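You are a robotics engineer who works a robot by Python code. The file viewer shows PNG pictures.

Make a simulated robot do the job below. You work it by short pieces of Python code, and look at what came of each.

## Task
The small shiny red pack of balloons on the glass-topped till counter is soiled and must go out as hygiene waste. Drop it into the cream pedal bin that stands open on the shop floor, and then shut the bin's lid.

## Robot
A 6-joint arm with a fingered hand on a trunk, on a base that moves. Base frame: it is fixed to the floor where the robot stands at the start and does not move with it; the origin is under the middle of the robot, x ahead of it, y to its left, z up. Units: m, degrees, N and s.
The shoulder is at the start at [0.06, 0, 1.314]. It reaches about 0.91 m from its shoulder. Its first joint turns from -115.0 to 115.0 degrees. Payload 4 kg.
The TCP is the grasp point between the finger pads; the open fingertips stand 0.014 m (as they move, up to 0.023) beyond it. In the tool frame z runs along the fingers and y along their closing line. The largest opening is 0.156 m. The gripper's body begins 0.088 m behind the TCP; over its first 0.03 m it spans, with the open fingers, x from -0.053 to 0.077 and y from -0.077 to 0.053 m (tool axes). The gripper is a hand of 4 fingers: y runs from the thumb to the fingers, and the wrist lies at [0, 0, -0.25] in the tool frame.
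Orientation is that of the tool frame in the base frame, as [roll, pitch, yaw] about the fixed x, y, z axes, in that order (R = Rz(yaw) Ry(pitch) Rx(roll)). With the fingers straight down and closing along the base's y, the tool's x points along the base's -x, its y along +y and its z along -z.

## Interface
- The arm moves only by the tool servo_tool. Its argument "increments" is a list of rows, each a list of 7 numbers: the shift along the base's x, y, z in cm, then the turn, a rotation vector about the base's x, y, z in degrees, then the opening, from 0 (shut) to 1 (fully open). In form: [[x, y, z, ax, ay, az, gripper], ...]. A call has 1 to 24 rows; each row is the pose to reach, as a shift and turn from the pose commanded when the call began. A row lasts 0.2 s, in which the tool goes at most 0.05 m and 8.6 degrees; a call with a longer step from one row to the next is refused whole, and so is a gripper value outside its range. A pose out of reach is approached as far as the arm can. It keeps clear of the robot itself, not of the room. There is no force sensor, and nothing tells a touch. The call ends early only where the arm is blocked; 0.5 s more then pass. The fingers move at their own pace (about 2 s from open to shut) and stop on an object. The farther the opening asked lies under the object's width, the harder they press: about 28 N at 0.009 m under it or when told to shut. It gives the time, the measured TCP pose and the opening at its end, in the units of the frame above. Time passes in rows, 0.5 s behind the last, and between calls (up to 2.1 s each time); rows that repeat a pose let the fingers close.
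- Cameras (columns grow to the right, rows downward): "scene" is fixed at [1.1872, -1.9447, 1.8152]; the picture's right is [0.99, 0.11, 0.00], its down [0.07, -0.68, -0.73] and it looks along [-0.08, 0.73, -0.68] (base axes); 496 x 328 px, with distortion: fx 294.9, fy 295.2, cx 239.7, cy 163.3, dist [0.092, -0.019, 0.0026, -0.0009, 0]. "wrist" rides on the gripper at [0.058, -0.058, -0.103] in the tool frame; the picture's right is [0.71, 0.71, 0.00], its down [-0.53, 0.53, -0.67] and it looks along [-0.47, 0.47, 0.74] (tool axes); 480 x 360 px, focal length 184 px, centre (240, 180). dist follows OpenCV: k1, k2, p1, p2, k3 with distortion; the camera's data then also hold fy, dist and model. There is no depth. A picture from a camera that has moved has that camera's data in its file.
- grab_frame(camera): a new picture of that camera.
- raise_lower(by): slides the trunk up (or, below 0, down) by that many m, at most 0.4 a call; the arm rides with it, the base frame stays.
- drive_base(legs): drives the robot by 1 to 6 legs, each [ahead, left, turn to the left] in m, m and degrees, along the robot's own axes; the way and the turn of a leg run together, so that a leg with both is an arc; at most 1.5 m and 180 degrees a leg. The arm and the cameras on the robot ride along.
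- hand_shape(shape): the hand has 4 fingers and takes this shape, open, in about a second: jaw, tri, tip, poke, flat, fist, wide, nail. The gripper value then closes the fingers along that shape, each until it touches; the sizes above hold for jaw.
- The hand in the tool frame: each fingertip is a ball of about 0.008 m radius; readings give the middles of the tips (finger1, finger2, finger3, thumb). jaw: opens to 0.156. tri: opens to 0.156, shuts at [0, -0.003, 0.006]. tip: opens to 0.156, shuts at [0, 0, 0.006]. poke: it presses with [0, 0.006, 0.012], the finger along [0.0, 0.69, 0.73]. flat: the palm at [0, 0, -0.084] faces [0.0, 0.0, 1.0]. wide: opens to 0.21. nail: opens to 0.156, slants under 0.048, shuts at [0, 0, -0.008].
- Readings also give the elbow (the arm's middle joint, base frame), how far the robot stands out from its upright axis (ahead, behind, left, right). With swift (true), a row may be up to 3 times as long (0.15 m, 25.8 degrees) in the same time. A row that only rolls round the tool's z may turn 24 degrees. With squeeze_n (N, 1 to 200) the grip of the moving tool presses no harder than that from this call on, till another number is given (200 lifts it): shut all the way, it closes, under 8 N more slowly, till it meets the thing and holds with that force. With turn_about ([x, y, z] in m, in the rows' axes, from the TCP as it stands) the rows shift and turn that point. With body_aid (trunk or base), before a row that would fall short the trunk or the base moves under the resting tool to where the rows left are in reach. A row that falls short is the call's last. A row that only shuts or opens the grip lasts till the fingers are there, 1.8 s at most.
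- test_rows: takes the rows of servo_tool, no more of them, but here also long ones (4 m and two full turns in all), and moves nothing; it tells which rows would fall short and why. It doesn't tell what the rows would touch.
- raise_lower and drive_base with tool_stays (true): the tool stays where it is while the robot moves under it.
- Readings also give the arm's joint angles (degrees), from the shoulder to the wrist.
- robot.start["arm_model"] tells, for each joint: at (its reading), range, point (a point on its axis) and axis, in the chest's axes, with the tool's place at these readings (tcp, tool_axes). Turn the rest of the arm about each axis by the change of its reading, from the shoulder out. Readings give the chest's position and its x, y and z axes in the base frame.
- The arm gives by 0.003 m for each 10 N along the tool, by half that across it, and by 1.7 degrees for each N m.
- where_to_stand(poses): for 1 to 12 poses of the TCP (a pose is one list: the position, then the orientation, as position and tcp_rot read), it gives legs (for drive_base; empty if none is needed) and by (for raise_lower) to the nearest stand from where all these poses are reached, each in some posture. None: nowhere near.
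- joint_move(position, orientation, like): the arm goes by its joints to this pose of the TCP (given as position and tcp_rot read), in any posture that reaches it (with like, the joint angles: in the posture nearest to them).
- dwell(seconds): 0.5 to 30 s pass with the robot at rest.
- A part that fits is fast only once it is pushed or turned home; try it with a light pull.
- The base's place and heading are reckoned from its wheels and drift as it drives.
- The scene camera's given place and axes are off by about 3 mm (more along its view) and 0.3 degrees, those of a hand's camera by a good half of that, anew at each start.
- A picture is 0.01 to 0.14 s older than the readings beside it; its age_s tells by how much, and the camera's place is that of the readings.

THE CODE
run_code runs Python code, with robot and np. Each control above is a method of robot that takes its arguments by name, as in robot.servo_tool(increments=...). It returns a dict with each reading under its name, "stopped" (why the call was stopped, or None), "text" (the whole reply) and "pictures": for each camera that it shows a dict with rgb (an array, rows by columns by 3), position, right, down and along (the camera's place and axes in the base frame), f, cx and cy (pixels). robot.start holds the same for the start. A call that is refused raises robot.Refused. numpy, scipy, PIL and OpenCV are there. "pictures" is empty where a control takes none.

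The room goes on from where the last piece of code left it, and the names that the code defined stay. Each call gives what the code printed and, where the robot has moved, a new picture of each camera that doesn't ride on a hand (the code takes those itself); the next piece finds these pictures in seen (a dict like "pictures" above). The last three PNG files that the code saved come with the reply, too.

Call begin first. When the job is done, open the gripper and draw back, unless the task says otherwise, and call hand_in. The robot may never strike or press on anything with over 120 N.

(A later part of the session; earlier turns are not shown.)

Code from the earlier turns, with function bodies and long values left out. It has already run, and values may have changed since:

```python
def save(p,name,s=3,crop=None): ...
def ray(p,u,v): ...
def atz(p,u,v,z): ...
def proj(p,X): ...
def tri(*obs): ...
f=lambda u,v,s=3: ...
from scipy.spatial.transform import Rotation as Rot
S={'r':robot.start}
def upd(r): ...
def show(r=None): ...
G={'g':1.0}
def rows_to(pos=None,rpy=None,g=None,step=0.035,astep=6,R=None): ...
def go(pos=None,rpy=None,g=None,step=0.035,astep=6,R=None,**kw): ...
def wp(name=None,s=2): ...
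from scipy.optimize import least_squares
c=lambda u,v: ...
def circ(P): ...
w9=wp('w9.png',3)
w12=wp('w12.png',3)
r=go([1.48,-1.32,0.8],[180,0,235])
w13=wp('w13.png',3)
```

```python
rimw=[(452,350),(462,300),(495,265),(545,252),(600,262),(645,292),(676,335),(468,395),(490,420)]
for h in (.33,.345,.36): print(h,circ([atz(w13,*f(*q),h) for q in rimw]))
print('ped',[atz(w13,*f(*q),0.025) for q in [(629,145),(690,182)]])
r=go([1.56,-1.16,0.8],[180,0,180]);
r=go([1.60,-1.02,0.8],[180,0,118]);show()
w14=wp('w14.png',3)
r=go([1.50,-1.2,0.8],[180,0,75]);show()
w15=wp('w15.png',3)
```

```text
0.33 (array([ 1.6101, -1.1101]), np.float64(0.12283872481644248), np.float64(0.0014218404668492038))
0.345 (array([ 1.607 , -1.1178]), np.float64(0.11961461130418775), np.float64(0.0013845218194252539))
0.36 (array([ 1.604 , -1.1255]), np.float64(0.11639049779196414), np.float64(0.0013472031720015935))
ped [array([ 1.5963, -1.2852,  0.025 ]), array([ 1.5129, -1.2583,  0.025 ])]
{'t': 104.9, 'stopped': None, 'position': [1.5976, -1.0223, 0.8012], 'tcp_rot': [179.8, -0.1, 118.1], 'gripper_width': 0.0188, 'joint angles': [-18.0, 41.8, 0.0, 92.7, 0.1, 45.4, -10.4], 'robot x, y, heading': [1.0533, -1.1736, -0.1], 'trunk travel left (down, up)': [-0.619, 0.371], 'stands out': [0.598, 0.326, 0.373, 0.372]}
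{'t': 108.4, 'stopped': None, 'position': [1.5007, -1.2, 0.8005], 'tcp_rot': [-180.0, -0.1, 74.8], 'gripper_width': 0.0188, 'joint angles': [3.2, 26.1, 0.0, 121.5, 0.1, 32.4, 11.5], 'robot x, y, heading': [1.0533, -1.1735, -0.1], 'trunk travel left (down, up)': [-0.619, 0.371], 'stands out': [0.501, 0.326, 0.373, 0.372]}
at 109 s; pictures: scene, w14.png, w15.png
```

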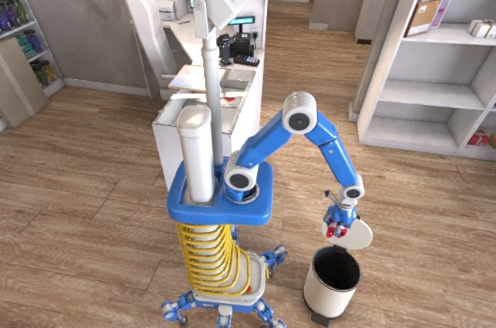

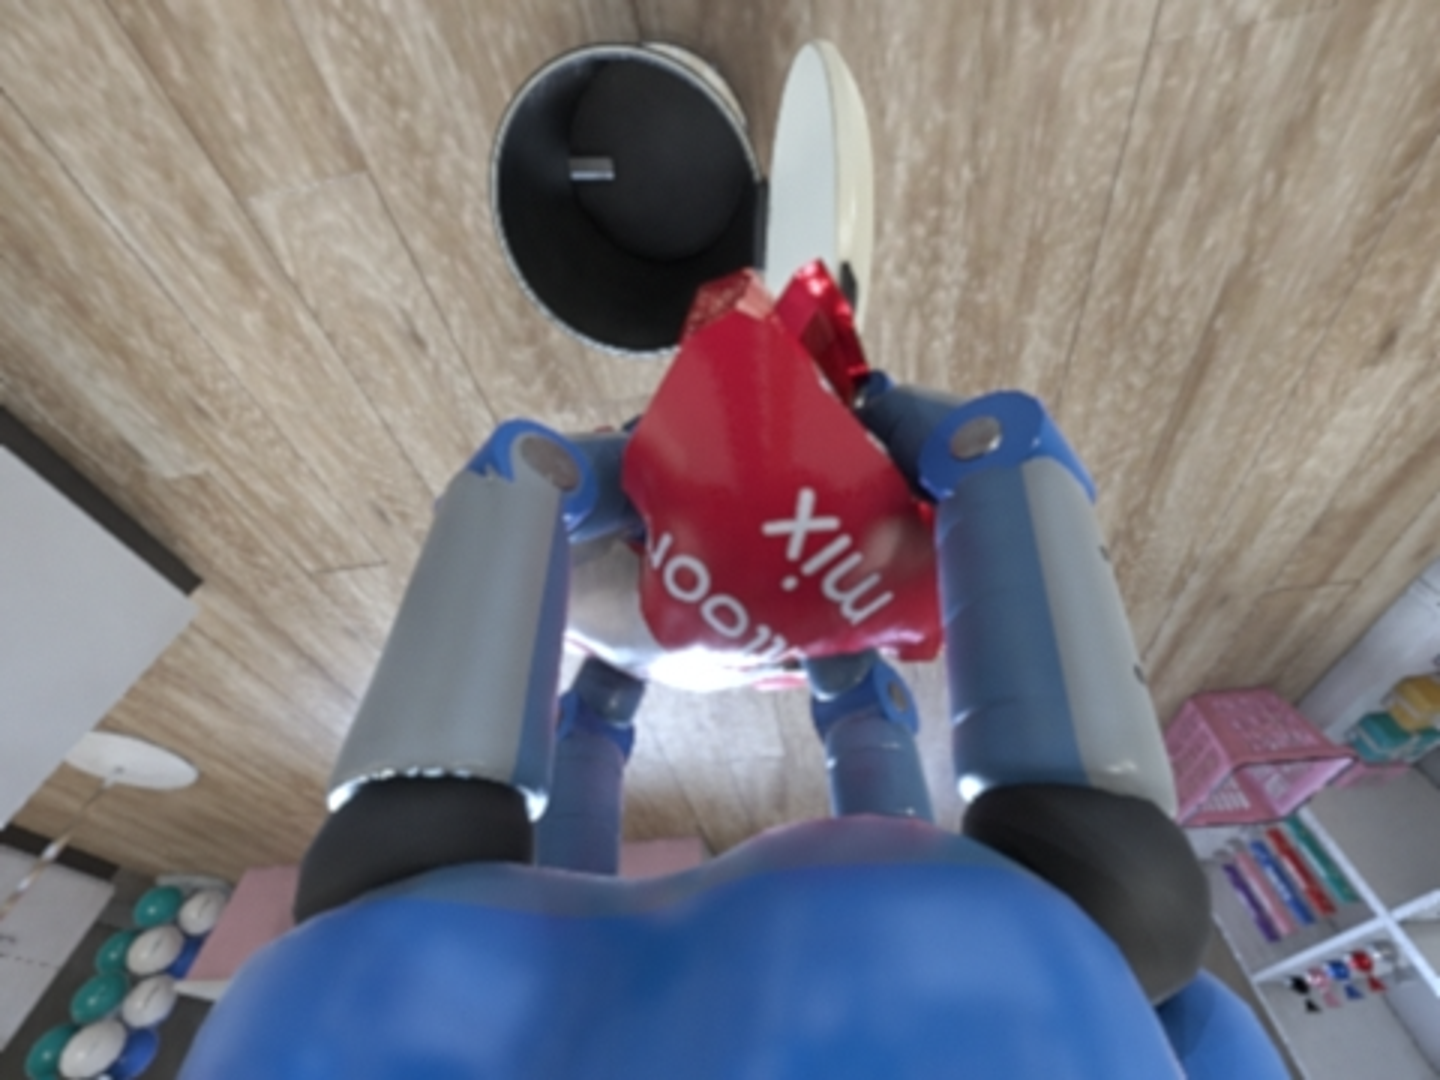

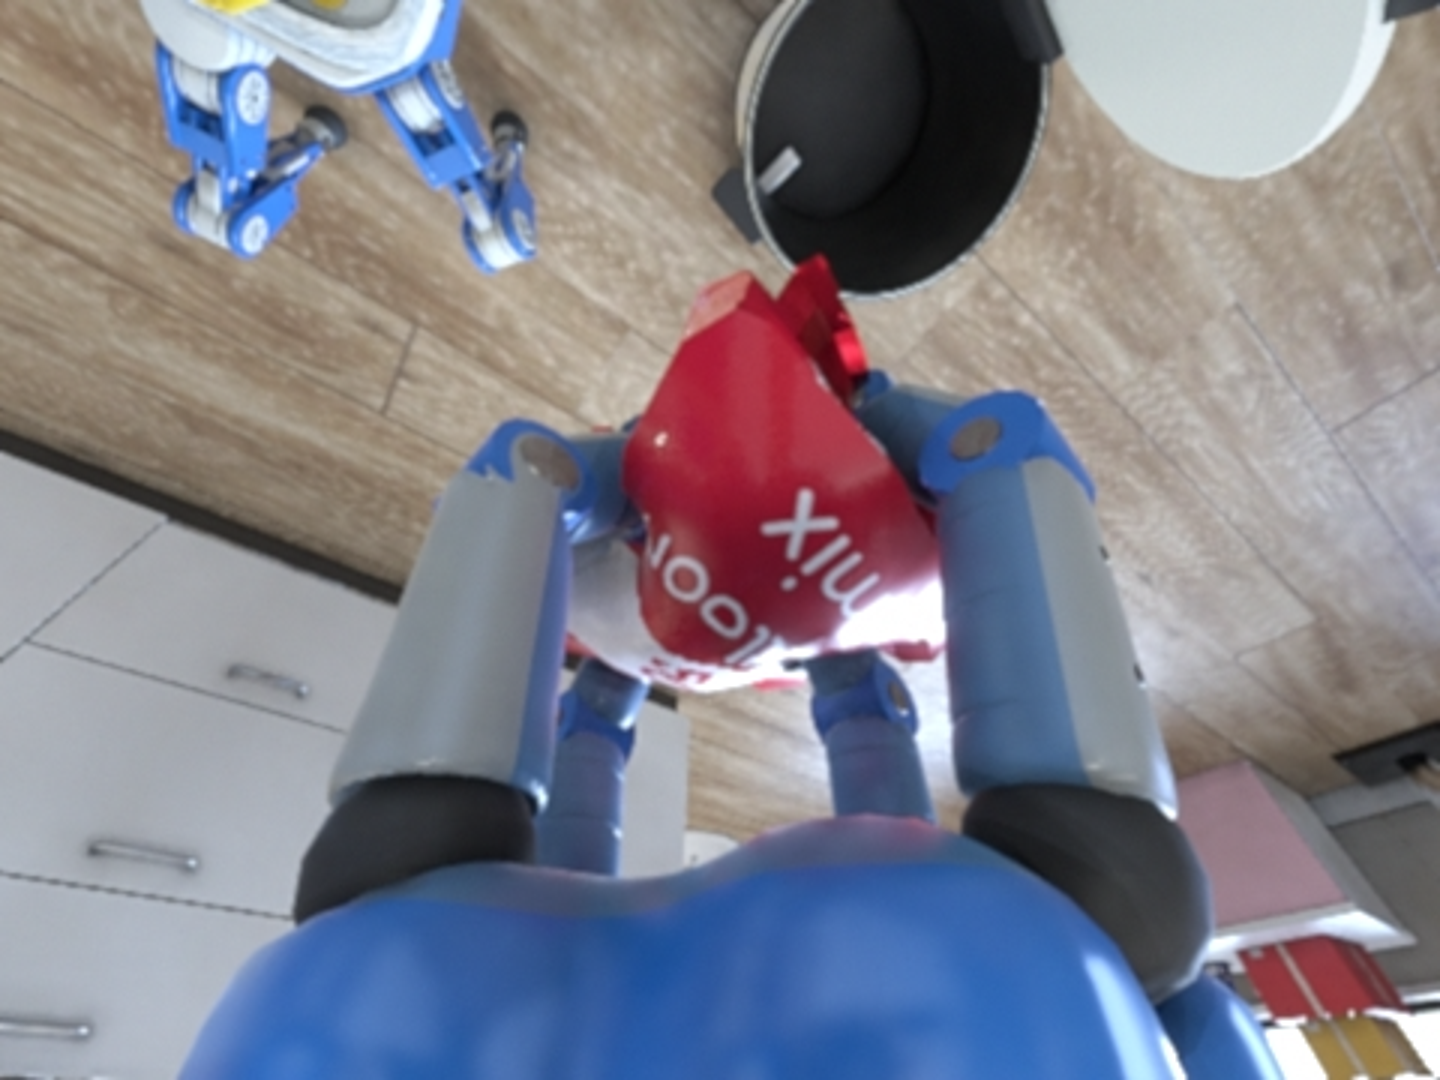

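```python
rim14=[(491,180),(500,125),(535,68),(610,42),(680,62),(735,118),(505,255),(560,328),(640,357)]
rim15=[(745,140),(755,85),(790,15),(752,205),(790,270),(880,298),(960,265),(1025,180),(1051,90)]
for h in (.32,.33,.34,.35):
    print(h,circ([atz(w13,*f(*q),h) for q in rimw]),'\n   ',circ([atz(w14,*f(*q),h) for q in rim14]),'\n   ',circ([atz(w15,*f(*q),h) for q in rim15]))
# lid underside disc fit
lid14=[(768,190),(780,110),(795,62),(812,42),(827,80),(834,150),(836,230),(765,260)]
lid15=[(1065,62),(1110,120),(1170,165),(1230,178),(1290,160),(1335,110),(1360,50),(1368,5)]
lid13=[(440,459),(400,478),(375,510),(371,550),(390,592)]
lids=[(335,270),(360,195),(430,163),(520,162),(620,195),(700,260),(730,335),(700,405),(600,437),(420,385),(360,335)]
def res(x):
    C=x[:3];az,el,rr=x[3:]
    n=np.array([np.cos(az)*np.cos(el),np.sin(az)*np.cos(el),np.sin(el)])
    e1=np.cross([0,0,1],n);e1/=np.linalg.norm(e1);e2=np.cross(n,e1)
    t=np.linspace(0,2*np.pi,1500);P=C+rr*(np.outer(np.cos(t),e1)+np.outer(np.sin(t),e2))
    out=[]
    for p,L,ff in((w14,lid14,f),(w15,lid15,f),(w13,lid13,f)):
        U=proj(p,P)
        for q in L: out.append(np.min(np.linalg.norm(U-np.array(ff(*q)),axis=1)))
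    return out
s=least_squares(res,[1.65,-0.97,0.47,np.radians(-107),0.1,0.122],diff_step=1e-3)
print(s.x[:3],np.degrees(s.x[3:5]),s.x[5],np.round(s.fun,1))
```

```text
0.32 (array([ 1.6122, -1.105 ]), np.float64(0.12498813382461871), np.float64(0.001446719565131848)) 
    (array([ 1.6165, -1.1132]), np.float64(0.1271074141834401), np.float64(0.0010387085140044882)) 
    (array([ 1.6206, -1.1137]), np.float64(0.1270297786521423), np.float64(0.0006476067298313203))
0.33 (array([ 1.6101, -1.1101]), np.float64(0.12283872481644248), np.float64(0.0014218404668492038)) 
    (array([ 1.6148, -1.1112]), np.float64(0.12492905232940127), np.float64(0.0010209071684345549)) 
    (array([ 1.6178, -1.114 ]), np.float64(0.12484826090091214), np.float64(0.0006364851991799535))
0.34 (array([ 1.6081, -1.1153]), np.float64(0.1206893158082817), np.float64(0.0013969613685666552)) 
    (array([ 1.6131, -1.1092]), np.float64(0.1227506904753467), np.float64(0.0010031058228646115)) 
    (array([ 1.615 , -1.1143]), np.float64(0.12266674314973039), np.float64(0.0006253636685285152))
0.35 (array([ 1.606 , -1.1204]), np.float64(0.11853990680012598), np.float64(0.0013720822702841)) 
    (array([ 1.6115, -1.1072]), np.float64(0.12057232862130965), np.float64(0.0009853044772947205)) 
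    (array([ 1.6122, -1.1145]), np.float64(0.12048522539850938), np.float64(0.0006142421378771115))
[ 1.6488 -0.9869  0.4752] [-110.0128    4.0676] 0.12202380028458028 [0.6 0.1 0.  0.2 0.9 0.2 1.4 1.8 1.6 0.2 0.1 0.4 1.6 1.  0.  1.2 0.7 1.1
 1.2 0.7 0.1]
at 109 s; pictures: none, as the robot has not moved
```

```python
BC=np.array([1.613,-1.112])
r=go([1.56,-1.16,0.8],[180,0,140],astep=7)
r=go([1.609,-1.124,0.8],[180,0,208],astep=7)
r=upd(robot.raise_lower(by=-0.3));show()
r=go([1.611,-1.118,0.44],step=0.02);show()
w16=wp('w16.png',2)
save(robot.grab_frame(camera='scene')['pictures']['scene'],'s.png',6,(250,140,410,328))
```

```text
{'t': 120.5, 'stopped': None, 'position': [1.608, -1.1236, 0.5003], 'tcp_rot': [179.9, 0.0, -151.9], 'gripper_width': 0.0188, 'joint angles': [-6.3, 40.5, 0.0, 95.6, 0.1, 43.9, -112.0], 'robot x, y, heading': [1.0533, -1.1735, -0.0], 'trunk travel left (down, up)': [-0.319, 0.671], 'stands out': [0.614, 0.326, 0.373, 0.372]}
{'t': 121.9, 'stopped': None, 'position': [1.6116, -1.1192, 0.4404], 'tcp_rot': [-179.9, 0.4, -152.0], 'gripper_width': 0.0188, 'joint angles': [-6.8, 48.4, 0.0, 93.6, 0.1, 37.6, -111.5], 'robot x, y, heading': [1.0533, -1.1736, -0.0], 'trunk travel left (down, up)': [-0.319, 0.671], 'stands out': [0.617, 0.326, 0.373, 0.372]}
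at 123 s; pictures: scene, w16.png, s.png
```

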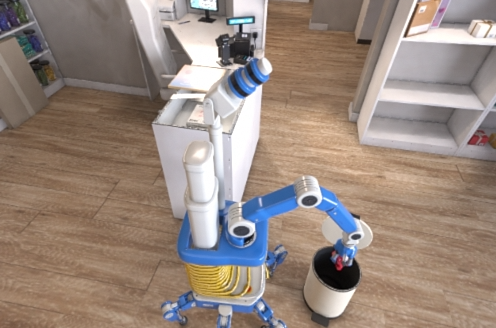

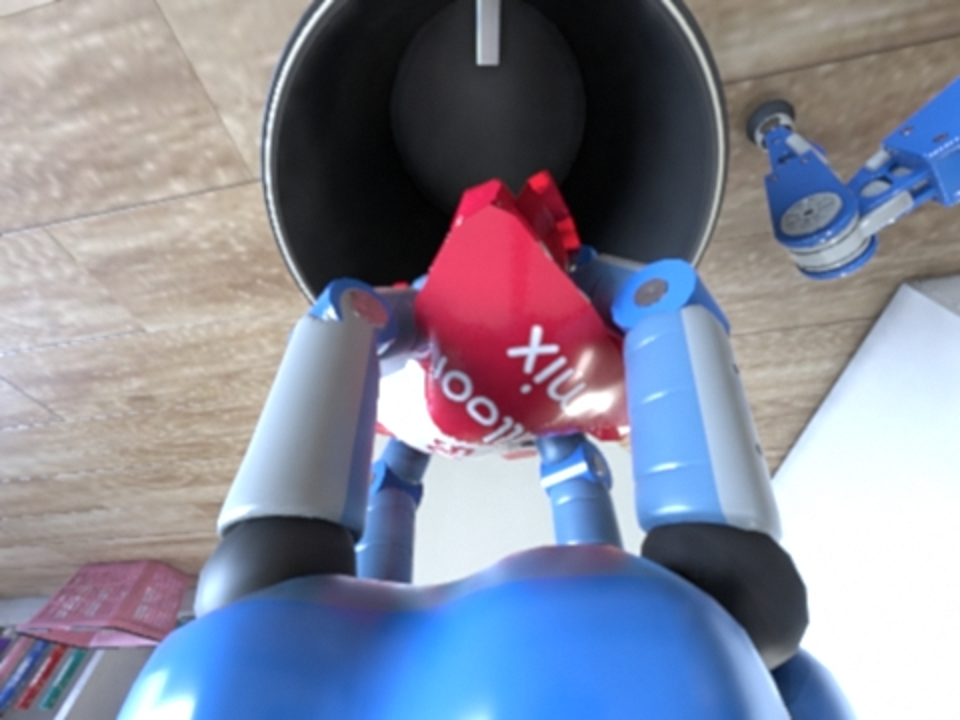

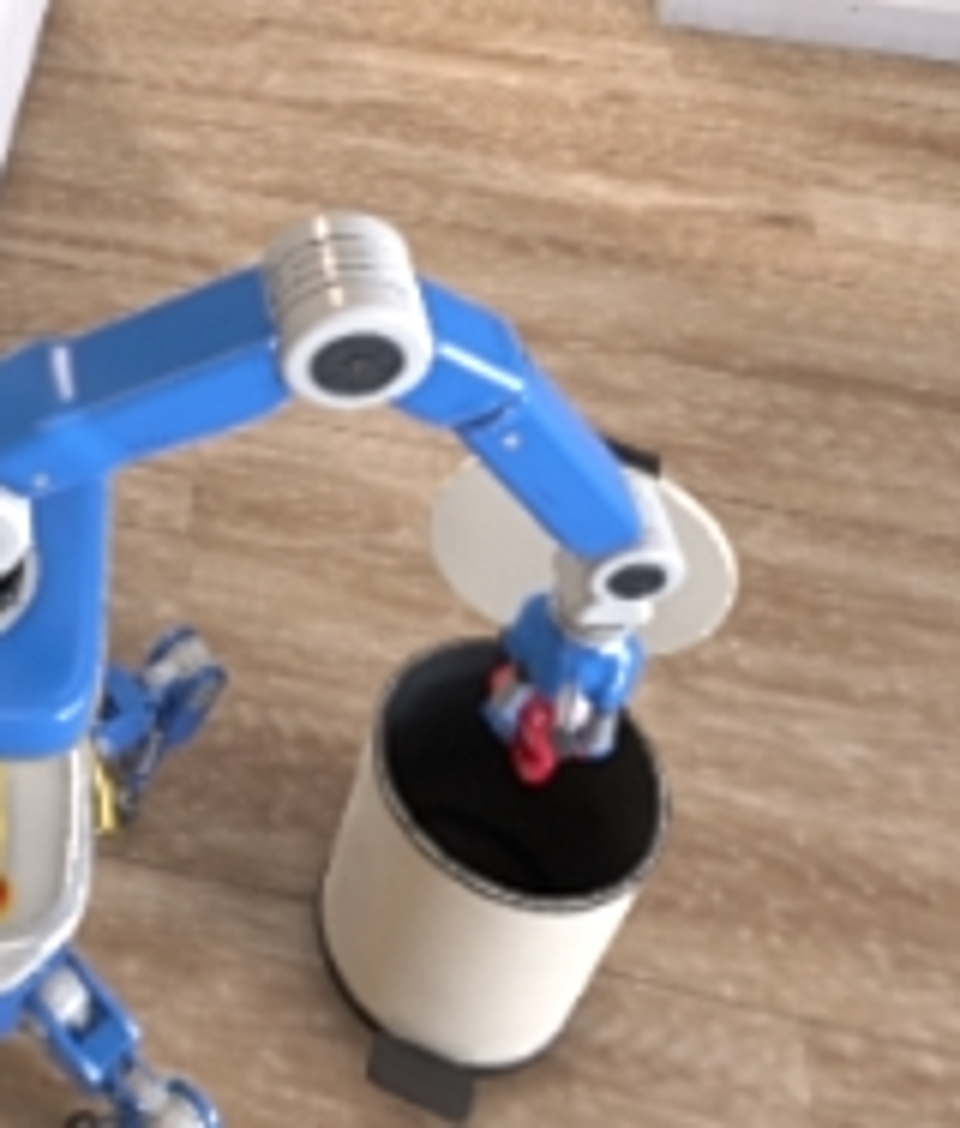

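```python
rim16=[(262,150),(275,70),(312,2),(275,245),(308,303),(680,2),(718,70),(729,150),(718,220),(698,262)]
cc=circ([atz(w16,*f(*q,2),0.335) for q in rim16]);print(cc)
assert np.linalg.norm(cc[0]-BC)<0.015
tg=(cc[0]+BC)/2
r=go([tg[0],tg[1],0.315],step=0.02);show()
w17=wp('w17.png',2)
G['g']=0.92
r=upd(robot.servo_tool(increments=[[0,0,0,0,0,0,0.92]]*5));show()
w18=wp('w18.png',2)
```

```text
(array([ 1.6081, -1.103 ]), np.float64(0.12836478123430484), np.float64(0.0006148874493947777))
{'t': 127.4, 'stopped': None, 'position': [1.6098, -1.1064, 0.3131], 'tcp_rot': [180.0, 0.4, -152.0], 'gripper_width': 0.0188, 'joint angles': [-8.3, 67.2, 0.0, 84.0, 0.2, 28.4, -110.1], 'robot x, y, heading': [1.0533, -1.1735, -0.0], 'trunk travel left (down, up)': [-0.319, 0.671], 'stands out': [0.616, 0.326, 0.373, 0.372]}
{'t': 130.3, 'stopped': None, 'position': [1.6099, -1.1064, 0.3131], 'tcp_rot': [180.0, 0.3, -152.1], 'gripper_width': 0.1437, 'joint angles': [-8.3, 67.2, 0.0, 84.0, 0.2, 28.4, -110.1], 'robot x, y, heading': [1.0533, -1.1735, -0.0], 'trunk travel left (down, up)': [-0.319, 0.671], 'stands out': [0.642, 0.326, 0.373, 0.372]}
at 130 s; pictures: scene, w17.png, w18.png
```

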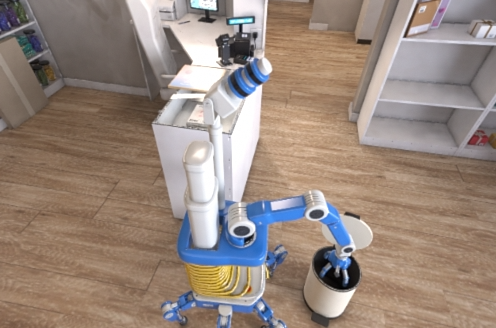

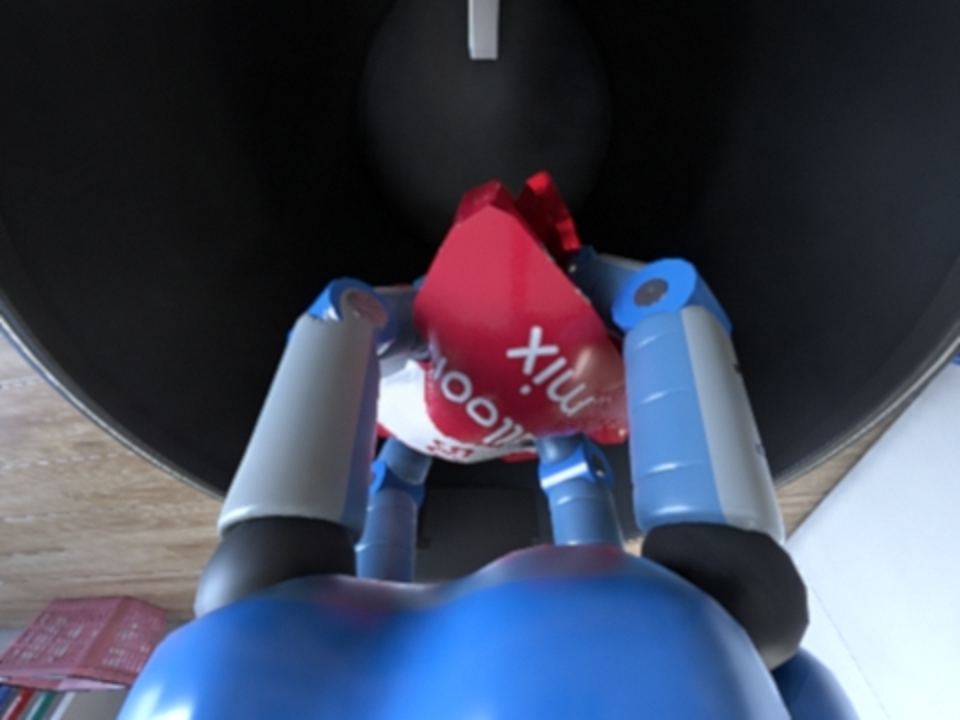

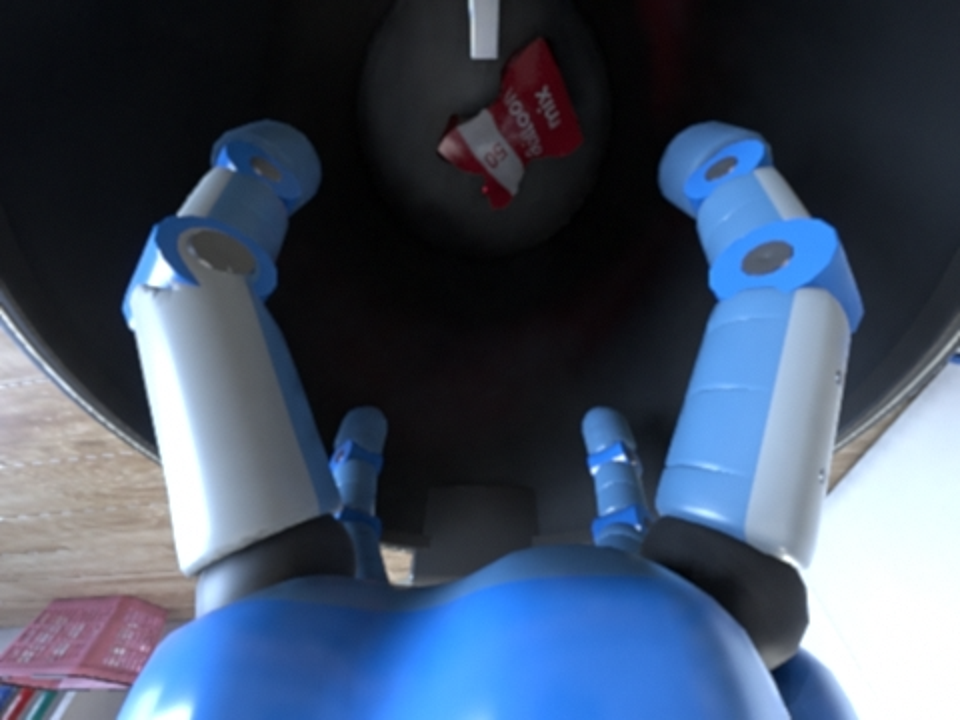

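```python
r=go([1.607,-1.115,0.42],step=0.02)
r=go([1.595,-1.14,0.56],step=0.03)
r=upd(robot.raise_lower(by=0.16));show()
r=go([1.56,-1.0,0.72],[180,0,118]);show()
w19=wp('w19.png',3)
r=go([1.62,-0.90,0.72],[180,0,80]);show()
w20=wp('w20.png',3)
```

```text
{'t': 136.3, 'stopped': None, 'position': [1.5948, -1.1402, 0.7196], 'tcp_rot': [179.9, 0.4, -152.0], 'gripper_width': 0.1437, 'joint angles': [-4.4, 31.3, 0.0, 99.1, 0.1, 49.3, -113.8], 'robot x, y, heading': [1.0533, -1.1735, -0.0], 'trunk travel left (down, up)': [-0.479, 0.511], 'stands out': [0.627, 0.326, 0.373, 0.372]}
{'t': 139.9, 'stopped': None, 'position': [1.5626, -0.9993, 0.7198], 'tcp_rot': [-179.5, 0.0, 117.8], 'gripper_width': 0.1437, 'joint angles': [-21.8, 31.4, 0.0, 98.7, 0.1, 50.2, -6.4], 'robot x, y, heading': [1.0533, -1.1736, -0.1], 'trunk travel left (down, up)': [-0.479, 0.511], 'stands out': [0.592, 0.326, 0.373, 0.372]}
{'t': 141.8, 'stopped': None, 'position': [1.6175, -0.9008, 0.7199], 'tcp_rot': [179.6, -0.2, 80.1], 'gripper_width': 0.1437, 'joint angles': [-28.9, 46.4, 0.0, 72.9, -0.1, 60.3, 38.6], 'robot x, y, heading': [1.0533, -1.1736, -0.1], 'trunk travel left (down, up)': [-0.479, 0.511], 'stands out': [0.654, 0.326, 0.373, 0.372]}
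at 142 s; pictures: scene, w19.png, w20.png
```

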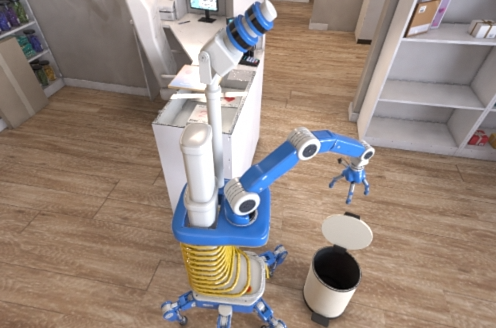

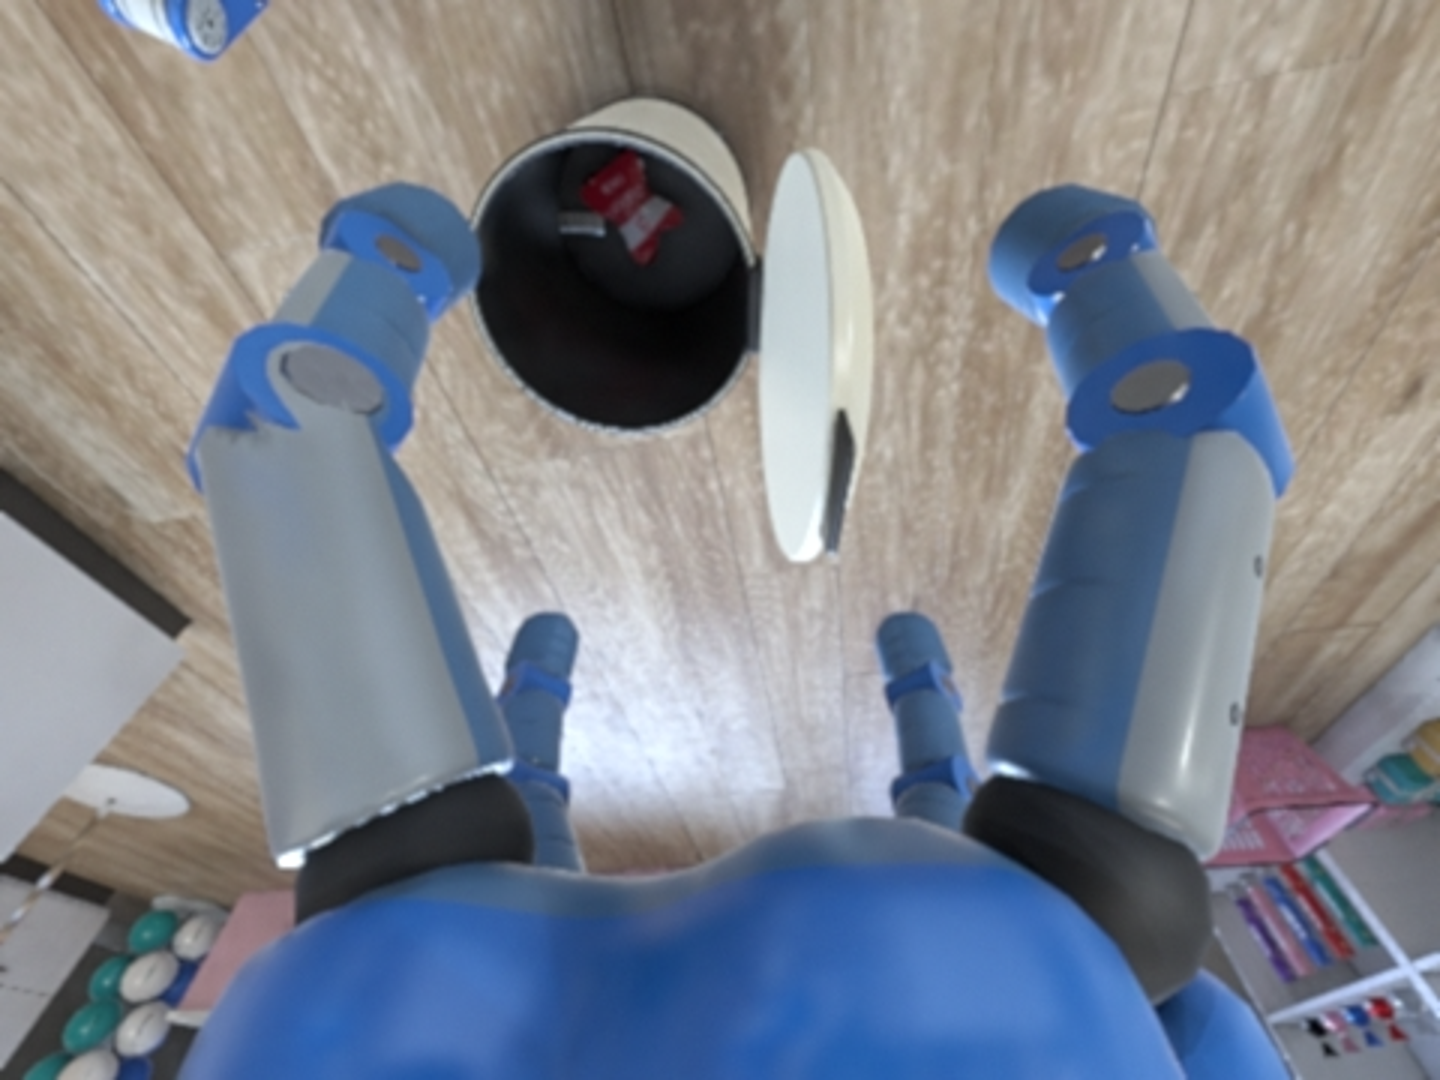

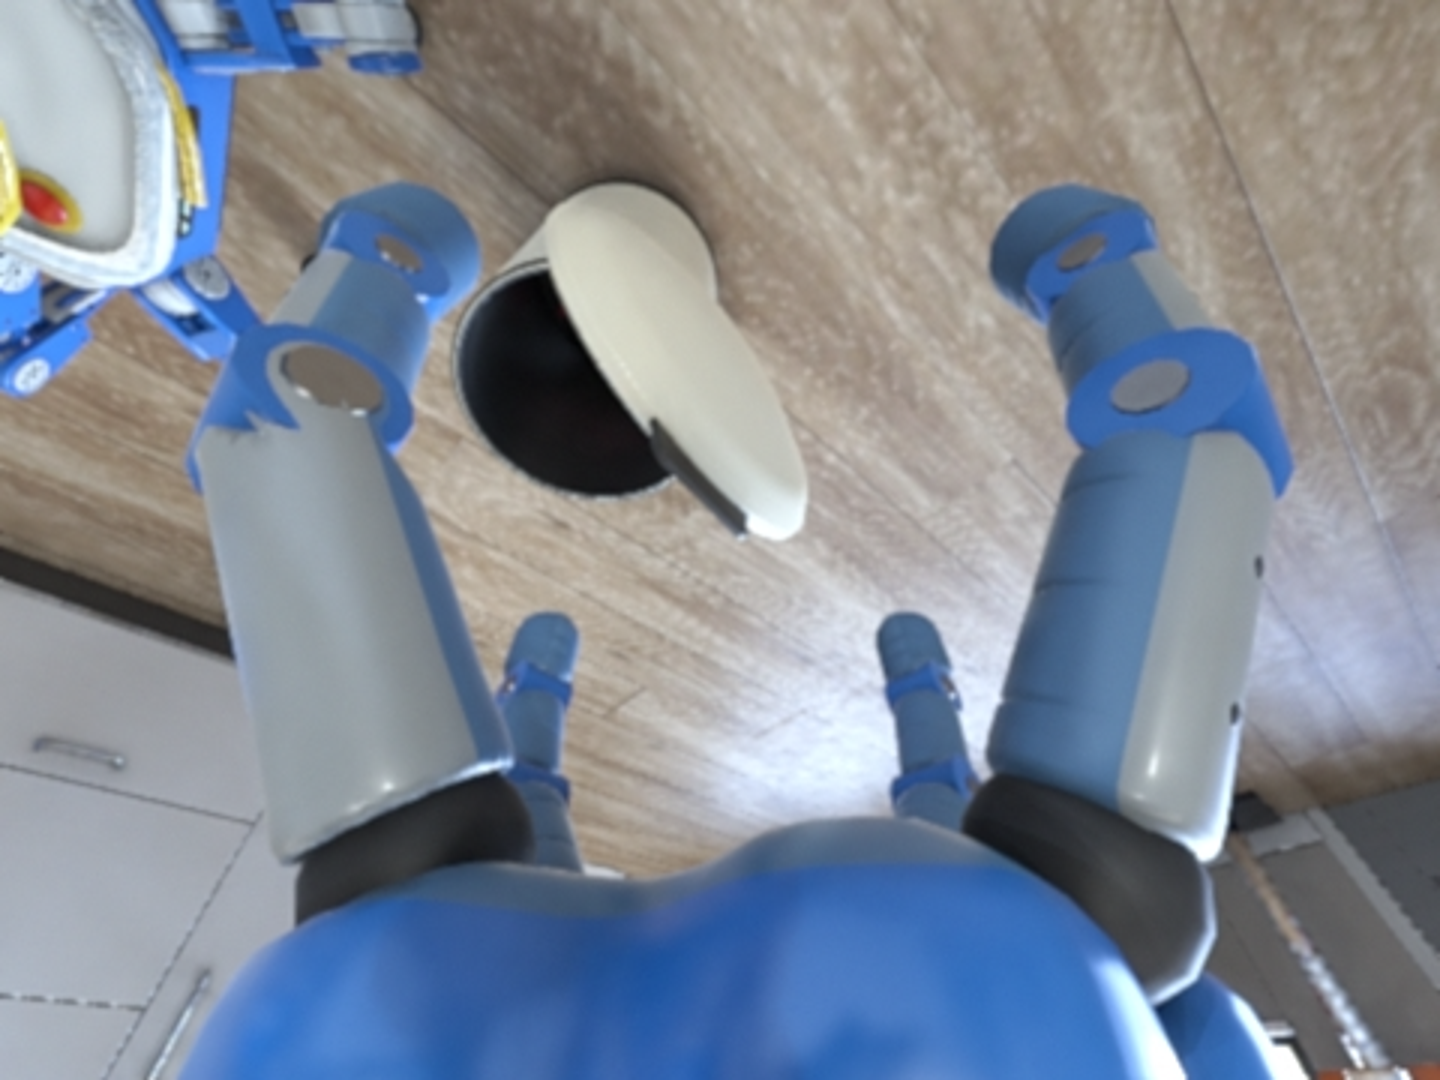

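```python
T1=tri((w19,*f(842,409)),(w20,*f(655,420)),(w14,*f(845,262)));T2=tri((w19,*f(833,552)),(w20,*f(742,536)));print(T1,T2)
d=T2[0]-T1[0];print(np.degrees(np.arctan2(d[1],d[0])),(T1[0]+T2[0])/2)
print('hinge near',tri((w19,*f(762,264)),(w14,*f(767,180))))
print('hinge far',tri((w19,*f(758,352)),(w15,*f(1062,55))))
rim19=[(472,230),(510,165),(600,127),(680,152),(740,215),(480,330),(540,402),(630,435),(700,415),(745,362)]
rim20=[(452,360),(470,305),(520,265),(470,420),(530,478),(600,500),(660,487)]
for h in (.32,.33,.34,.35):
    print(h,circ([atz(w19,*f(*q),h) for q in rim19]),'\n   ',circ([atz(w20,*f(*q),h) for q in rim20]),'\n   ',circ([atz(w16,*f(*q,2),h) for q in rim16]))
```

```text
(array([ 1.6194, -0.9589,  0.5905]), [0.0014, 0.0009, 0.0008]) (array([ 1.6832, -0.9776,  0.6154]), [0.0003, 0.0003])
-16.303662625713102 [ 1.6513 -0.9683  0.603 ]
hinge near (array([ 1.6148, -0.9827,  0.3417]), [0.0003, 0.0003])
hinge far (array([ 1.6886, -1.0046,  0.3356]), [0.0015, 0.0015])
0.32 (array([ 1.6178, -1.1148]), np.float64(0.12776854260503023), np.float64(0.0014753531493797184)) 
    (array([ 1.6135, -1.1216]), np.float64(0.1273563220054118), np.float64(0.000815910887237714)) 
    (array([ 1.6098, -1.0963]), np.float64(0.13759965758209117), np.float64(0.0006591239565454928))
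0.33 (array([ 1.6151, -1.112 ]), np.float64(0.12523244608646852), np.float64(0.001446068648598061)) 
    (array([ 1.6126, -1.1159]), np.float64(0.1248218678361458), np.float64(0.0007996738546558494)) 
    (array([ 1.6087, -1.1008]), np.float64(0.13144307335022729), np.float64(0.0006296329517783206))
0.34 (array([ 1.6124, -1.1093]), np.float64(0.12269634956790343), np.float64(0.001416784147816424)) 
    (array([ 1.6117, -1.1101]), np.float64(0.1222874136668789), np.float64(0.0007834368220740131)) 
    (array([ 1.6076, -1.1053]), np.float64(0.1252864891183775), np.float64(0.0006001419470112404))
0.35 (array([ 1.6098, -1.1065]), np.float64(0.12016025304934393), np.float64(0.0013874996470347792)) 
    (array([ 1.6108, -1.1044]), np.float64(0.11975295949762867), np.float64(0.0007671997894921281)) 
    (array([ 1.6065, -1.1098]), np.float64(0.11912990488650116), np.float64(0.000570650942244084))
at 142 s; pictures: none, as the robot has not moved
```

```python
H=np.array([1.651,-0.990,0.345]);ang=np.radians(73.3)
b=np.array([np.cos(ang),np.sin(ang),0]);a=np.array([np.sin(ang),-np.cos(ang),0]);zz=np.array([0,0,1.])
R90=Rot.from_euler('xyz',[180,0,118.3],degrees=True)
def lidpose(th,rho,off=0.012):
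    # th lid angle from shut; rho along lid from hinge; off toward lid's outer face
    t=np.radians(th);u=-b*np.cos(t)+zz*np.sin(t);n=b*np.sin(t)+zz*np.cos(t)
    Rr=Rot.from_rotvec(np.cross(zz,-b)*np.radians(90-th))
    return H+rho*u+off*n,Rr*R90
def path_rows(poses,g):
    r=S['r'];p0=np.array(r['position']);R0=Rot.from_euler('xyz',r['tcp_rot'],degrees=True)
    return [[float(x) for x in list((p-p0)*100)+list((R*R0.inv()).as_rotvec(degrees=True))+[g]] for p,R in poses]
p,R=lidpose(94,0.37);print(p,R.as_euler('xyz',degrees=True))
r=go(p,R=R,g=0.62);show()
r=upd(robot.raise_lower(by=-0.1,tool_stays=True));show()
print(robot.test_rows(increments=path_rows([lidpose(th,0.21) for th in range(94,9,-6)],0.62))['text'])
p,R=lidpose(94,0.30);r=go(p,R=R,step=0.02);show();print(r['fingertips'])
w21=wp('w21.png',2)
save(robot.grab_frame(camera='scene')['pictures']['scene'],'s.png',6,(250,140,410,328))
```

```text
[ 1.6619 -0.9538  0.7133] [-177.1693    2.8273  118.3699]
{'t': 143.8, 'stopped': None, 'position': [1.6627, -0.954, 0.7129], 'tcp_rot': [-177.2, 2.9, 118.9], 'gripper_width': 0.0959, 'joint angles': [-23.5, 53.5, 0.0, 61.5, -3.4, 67.6, -4.1], 'robot x, y, heading': [1.0533, -1.1735, -0.0], 'trunk travel left (down, up)': [-0.479, 0.511], 'stands out': [0.686, 0.326, 0.373, 0.372]}
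{'t': 145.9, 'stopped': None, 'position': [1.6632, -0.9545, 0.7144], 'tcp_rot': [-177.2, 2.9, 118.8], 'gripper_width': 0.096, 'joint angles': [-23.6, 47.8, 0.0, 55.0, -3.2, 79.9, -4.7], 'robot x, y, heading': [1.0533, -1.1735, -0.0], 'trunk travel left (down, up)': [-0.379, 0.611], 'stands out': [0.686, 0.326, 0.373, 0.372]}
every row is in reach
fingertips at the last pose, as now bent (base frame): [[1.558, -1.162, 0.43], [1.634, -1.184, 0.43], [1.629, -1.198, 0.352], [1.553, -1.175, 0.352]]
{'t': 147.1, 'stopped': None, 'position': [1.6614, -0.9578, 0.6437], 'tcp_rot': [-177.2, 2.9, 118.2], 'gripper_width': 0.096, 'joint angles': [-23.3, 50.7, 0.0, 61.6, -3.3, 70.3, -3.9], 'robot x, y, heading': [1.0533, -1.1735, -0.0], 'trunk travel left (down, up)': [-0.379, 0.611], 'stands out': [0.685, 0.326, 0.373, 0.372]}
[[0.0562, 0.0, 0.0055], [-0.0005, 0.0561, 0.007], [-0.0559, -0.0003, 0.0057], [-0.0003, -0.0564, 0.0067]]
at 147 s; pictures: scene, w21.png, s.png
```

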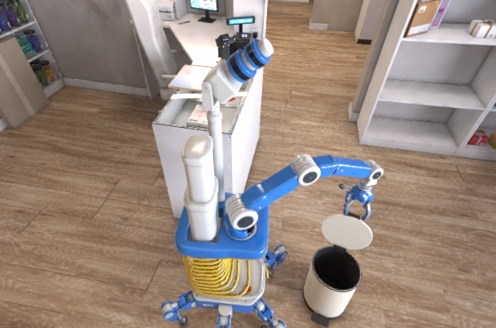

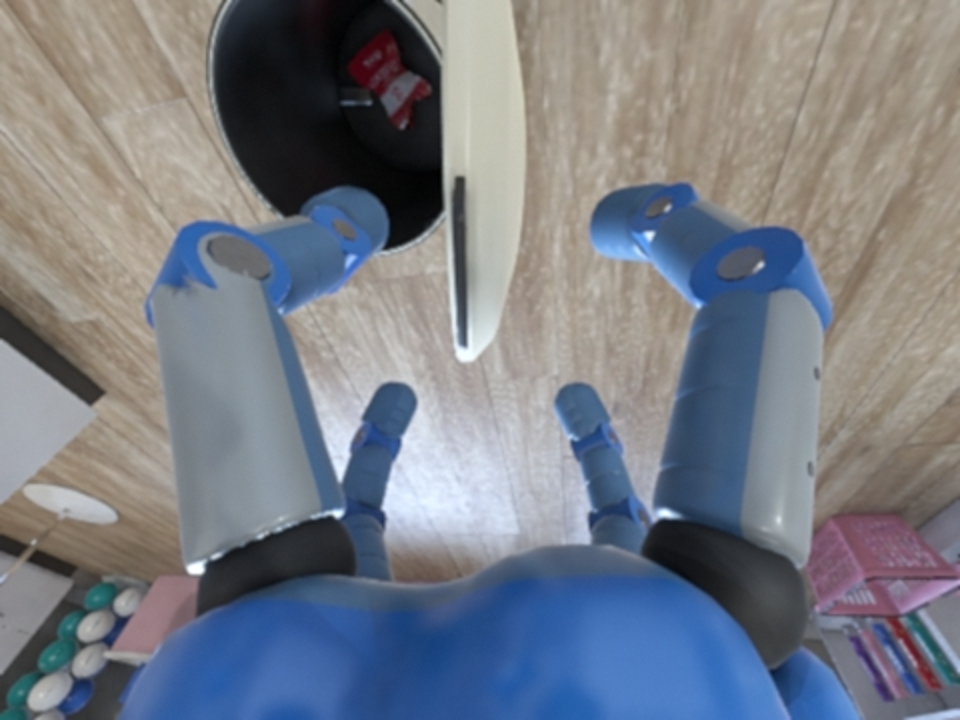

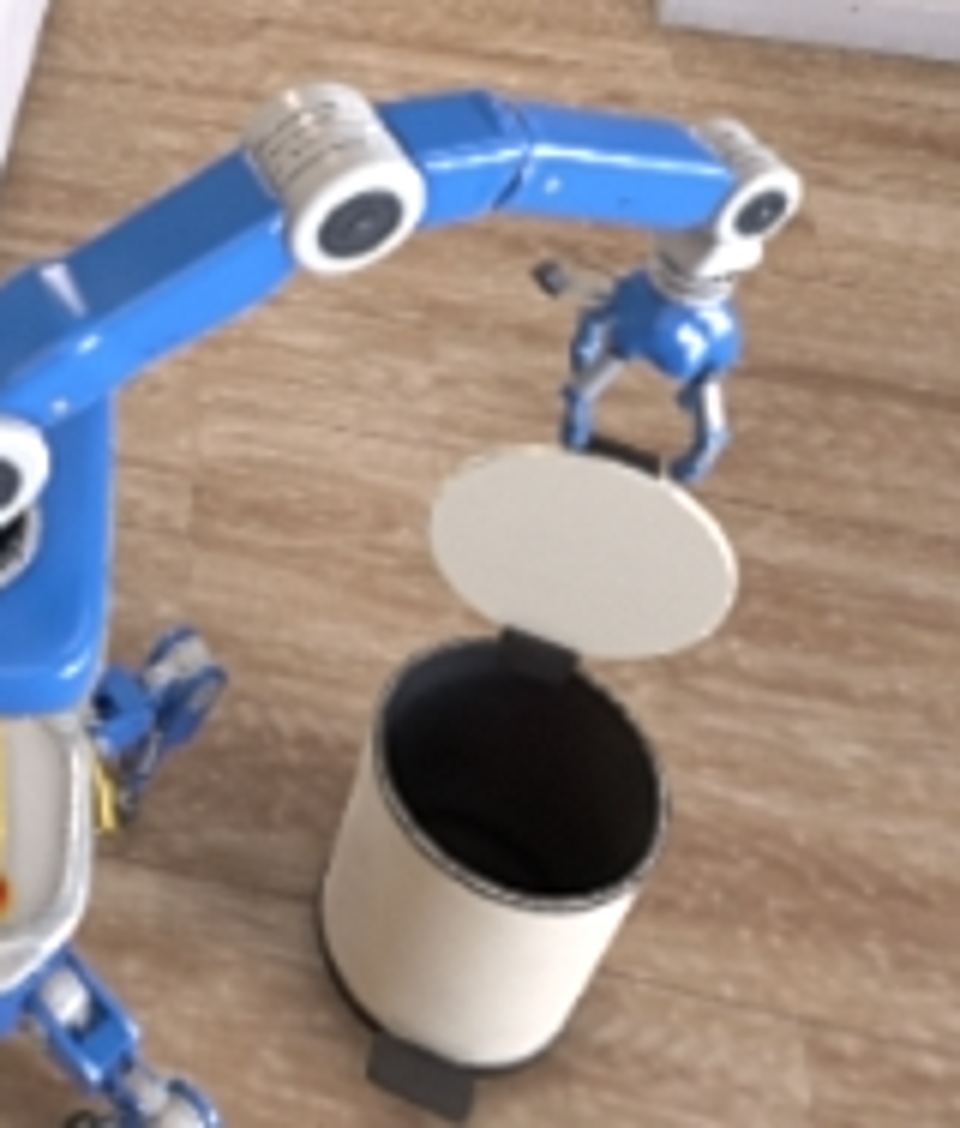

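```python
p,R=lidpose(94,0.218);r=go(p,R=R,step=0.012);show()
w22=wp('w22.png',2)
r=upd(robot.servo_tool(increments=path_rows([lidpose(th,0.218) for th in np.arange(92,63,-2)],0.62)));show();print(r['fingertips'])
w23=wp('w23.png',2)
save(robot.grab_frame(camera='scene')['pictures']['scene'],'s.png',6,(250,140,410,328))
```

```text
{'t': 148.9, 'stopped': None, 'position': [1.6574, -0.9644, 0.5616], 'tcp_rot': [-177.2, 2.9, 118.2], 'gripper_width': 0.096, 'joint angles': [-22.9, 56.4, 0.0, 65.5, -3.6, 60.6, -3.6], 'robot x, y, heading': [1.0533, -1.1735, -0.0], 'trunk travel left (down, up)': [-0.379, 0.611], 'stands out': [0.681, 0.326, 0.373, 0.372]}
{'t': 152.4, 'stopped': None, 'position': [1.6264, -1.0691, 0.5437], 'tcp_rot': [160.9, -18.1, 121.7], 'gripper_width': 0.0962, 'joint angles': [-0.3, 43.3, 0.0, 99.1, 43.3, 38.0, -63.2], 'robot x, y, heading': [1.0533, -1.1735, -0.0], 'trunk travel left (down, up)': [-0.379, 0.611], 'stands out': [0.643, 0.326, 0.373, 0.372]}
[[0.0569, 0.0001, 0.0066], [-0.0005, 0.0561, 0.007], [-0.0559, -0.0003, 0.0057], [-0.0003, -0.0564, 0.0067]]
at 153 s; pictures: scene, w22.png, w23.png, s.png
```

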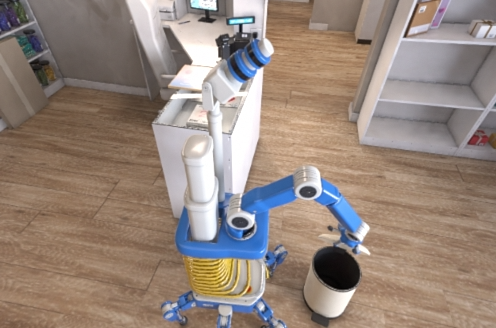

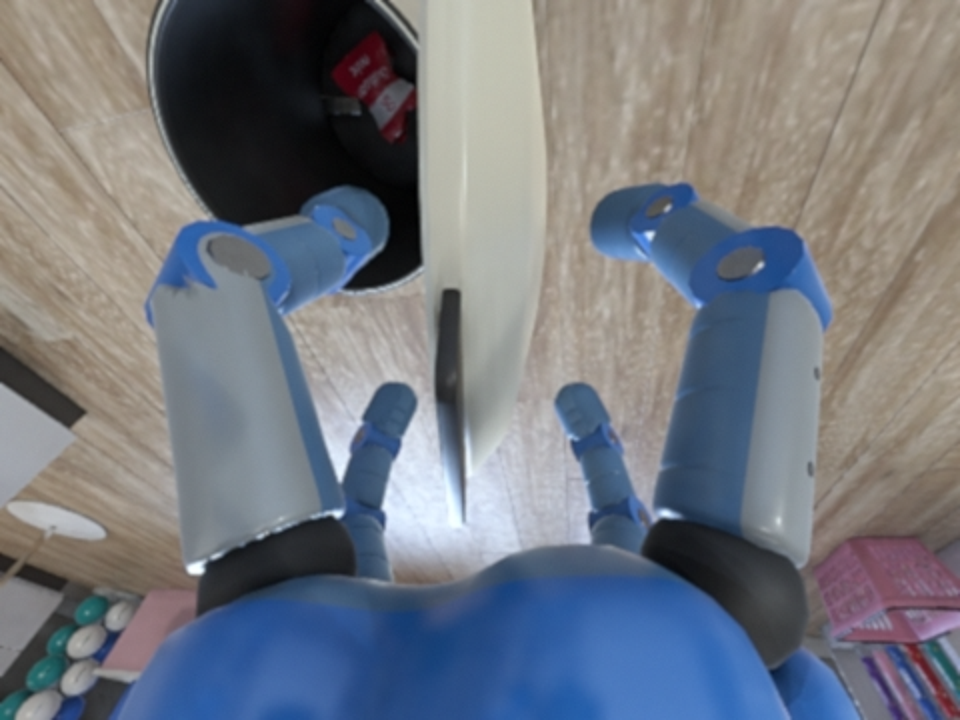

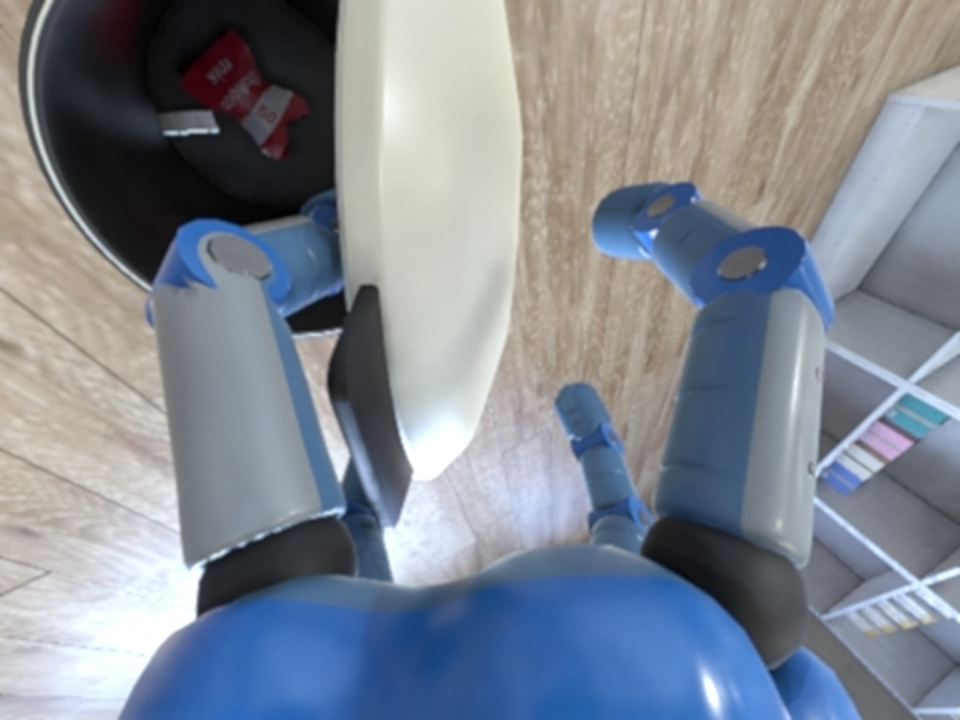

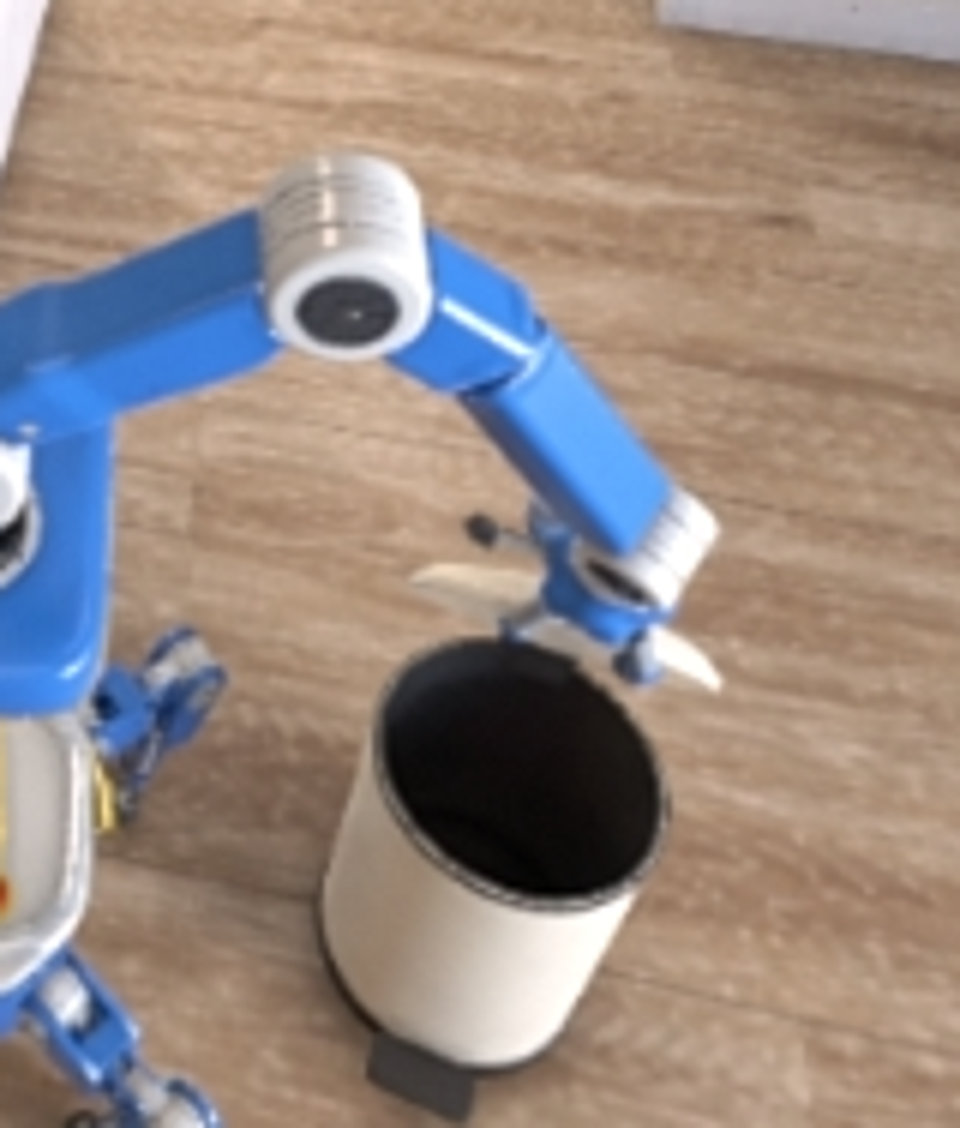

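```python
rows=path_rows([lidpose(th,0.22) for th in np.arange(62,19,-2)],0.62)
print(robot.test_rows(increments=rows)['text'])
r=upd(robot.servo_tool(increments=rows));show();print(r['fingertips'])
w24=wp('w24.png',2)
save(robot.grab_frame(camera='scene')['pictures']['scene'],'s.png',6,(250,140,410,328))
out=[lidpose(th,rho) for th,rho in zip(np.interp(np.arange(1,21),[0,7,13,20],[20,14.5,11,11]),np.interp(np.arange(1,21),[0,7,13,20],[.22,.255,.28,.33]))]
print(robot.test_rows(increments=path_rows(out,0.62))['text'])
```

```text
every row is in reach
fingertips at the last pose, as now bent (base frame): [[1.56, -1.156, 0.469], [1.637, -1.178, 0.467], [1.628, -1.205, 0.393], [1.553, -1.182, 0.394]]
{'t': 157.3, 'stopped': None, 'position': [1.5927, -1.1862, 0.4341], 'tcp_rot': [117.6, -42.1, 144.4], 'gripper_width': 0.0972, 'joint angles': [29.3, 82.2, 0.0, 75.9, 70.2, 76.2, -112.5], 'robot x, y, heading': [1.0533, -1.1735, -0.0], 'trunk travel left (down, up)': [-0.379, 0.611], 'stands out': [0.602, 0.326, 0.373, 0.372]}
[[0.0569, 0.0001, 0.0066], [-0.0005, 0.0561, 0.007], [-0.0559, -0.0003, 0.0057], [-0.0004, -0.0568, 0.006]]
every row is in reach
fingertips at the last pose, as now bent (base frame): [[1.524, -1.273, 0.457], [1.601, -1.296, 0.456], [1.596, -1.311, 0.378], [1.52, -1.288, 0.377]]
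at 157 s; pictures: scene, w24.png, s.png
```

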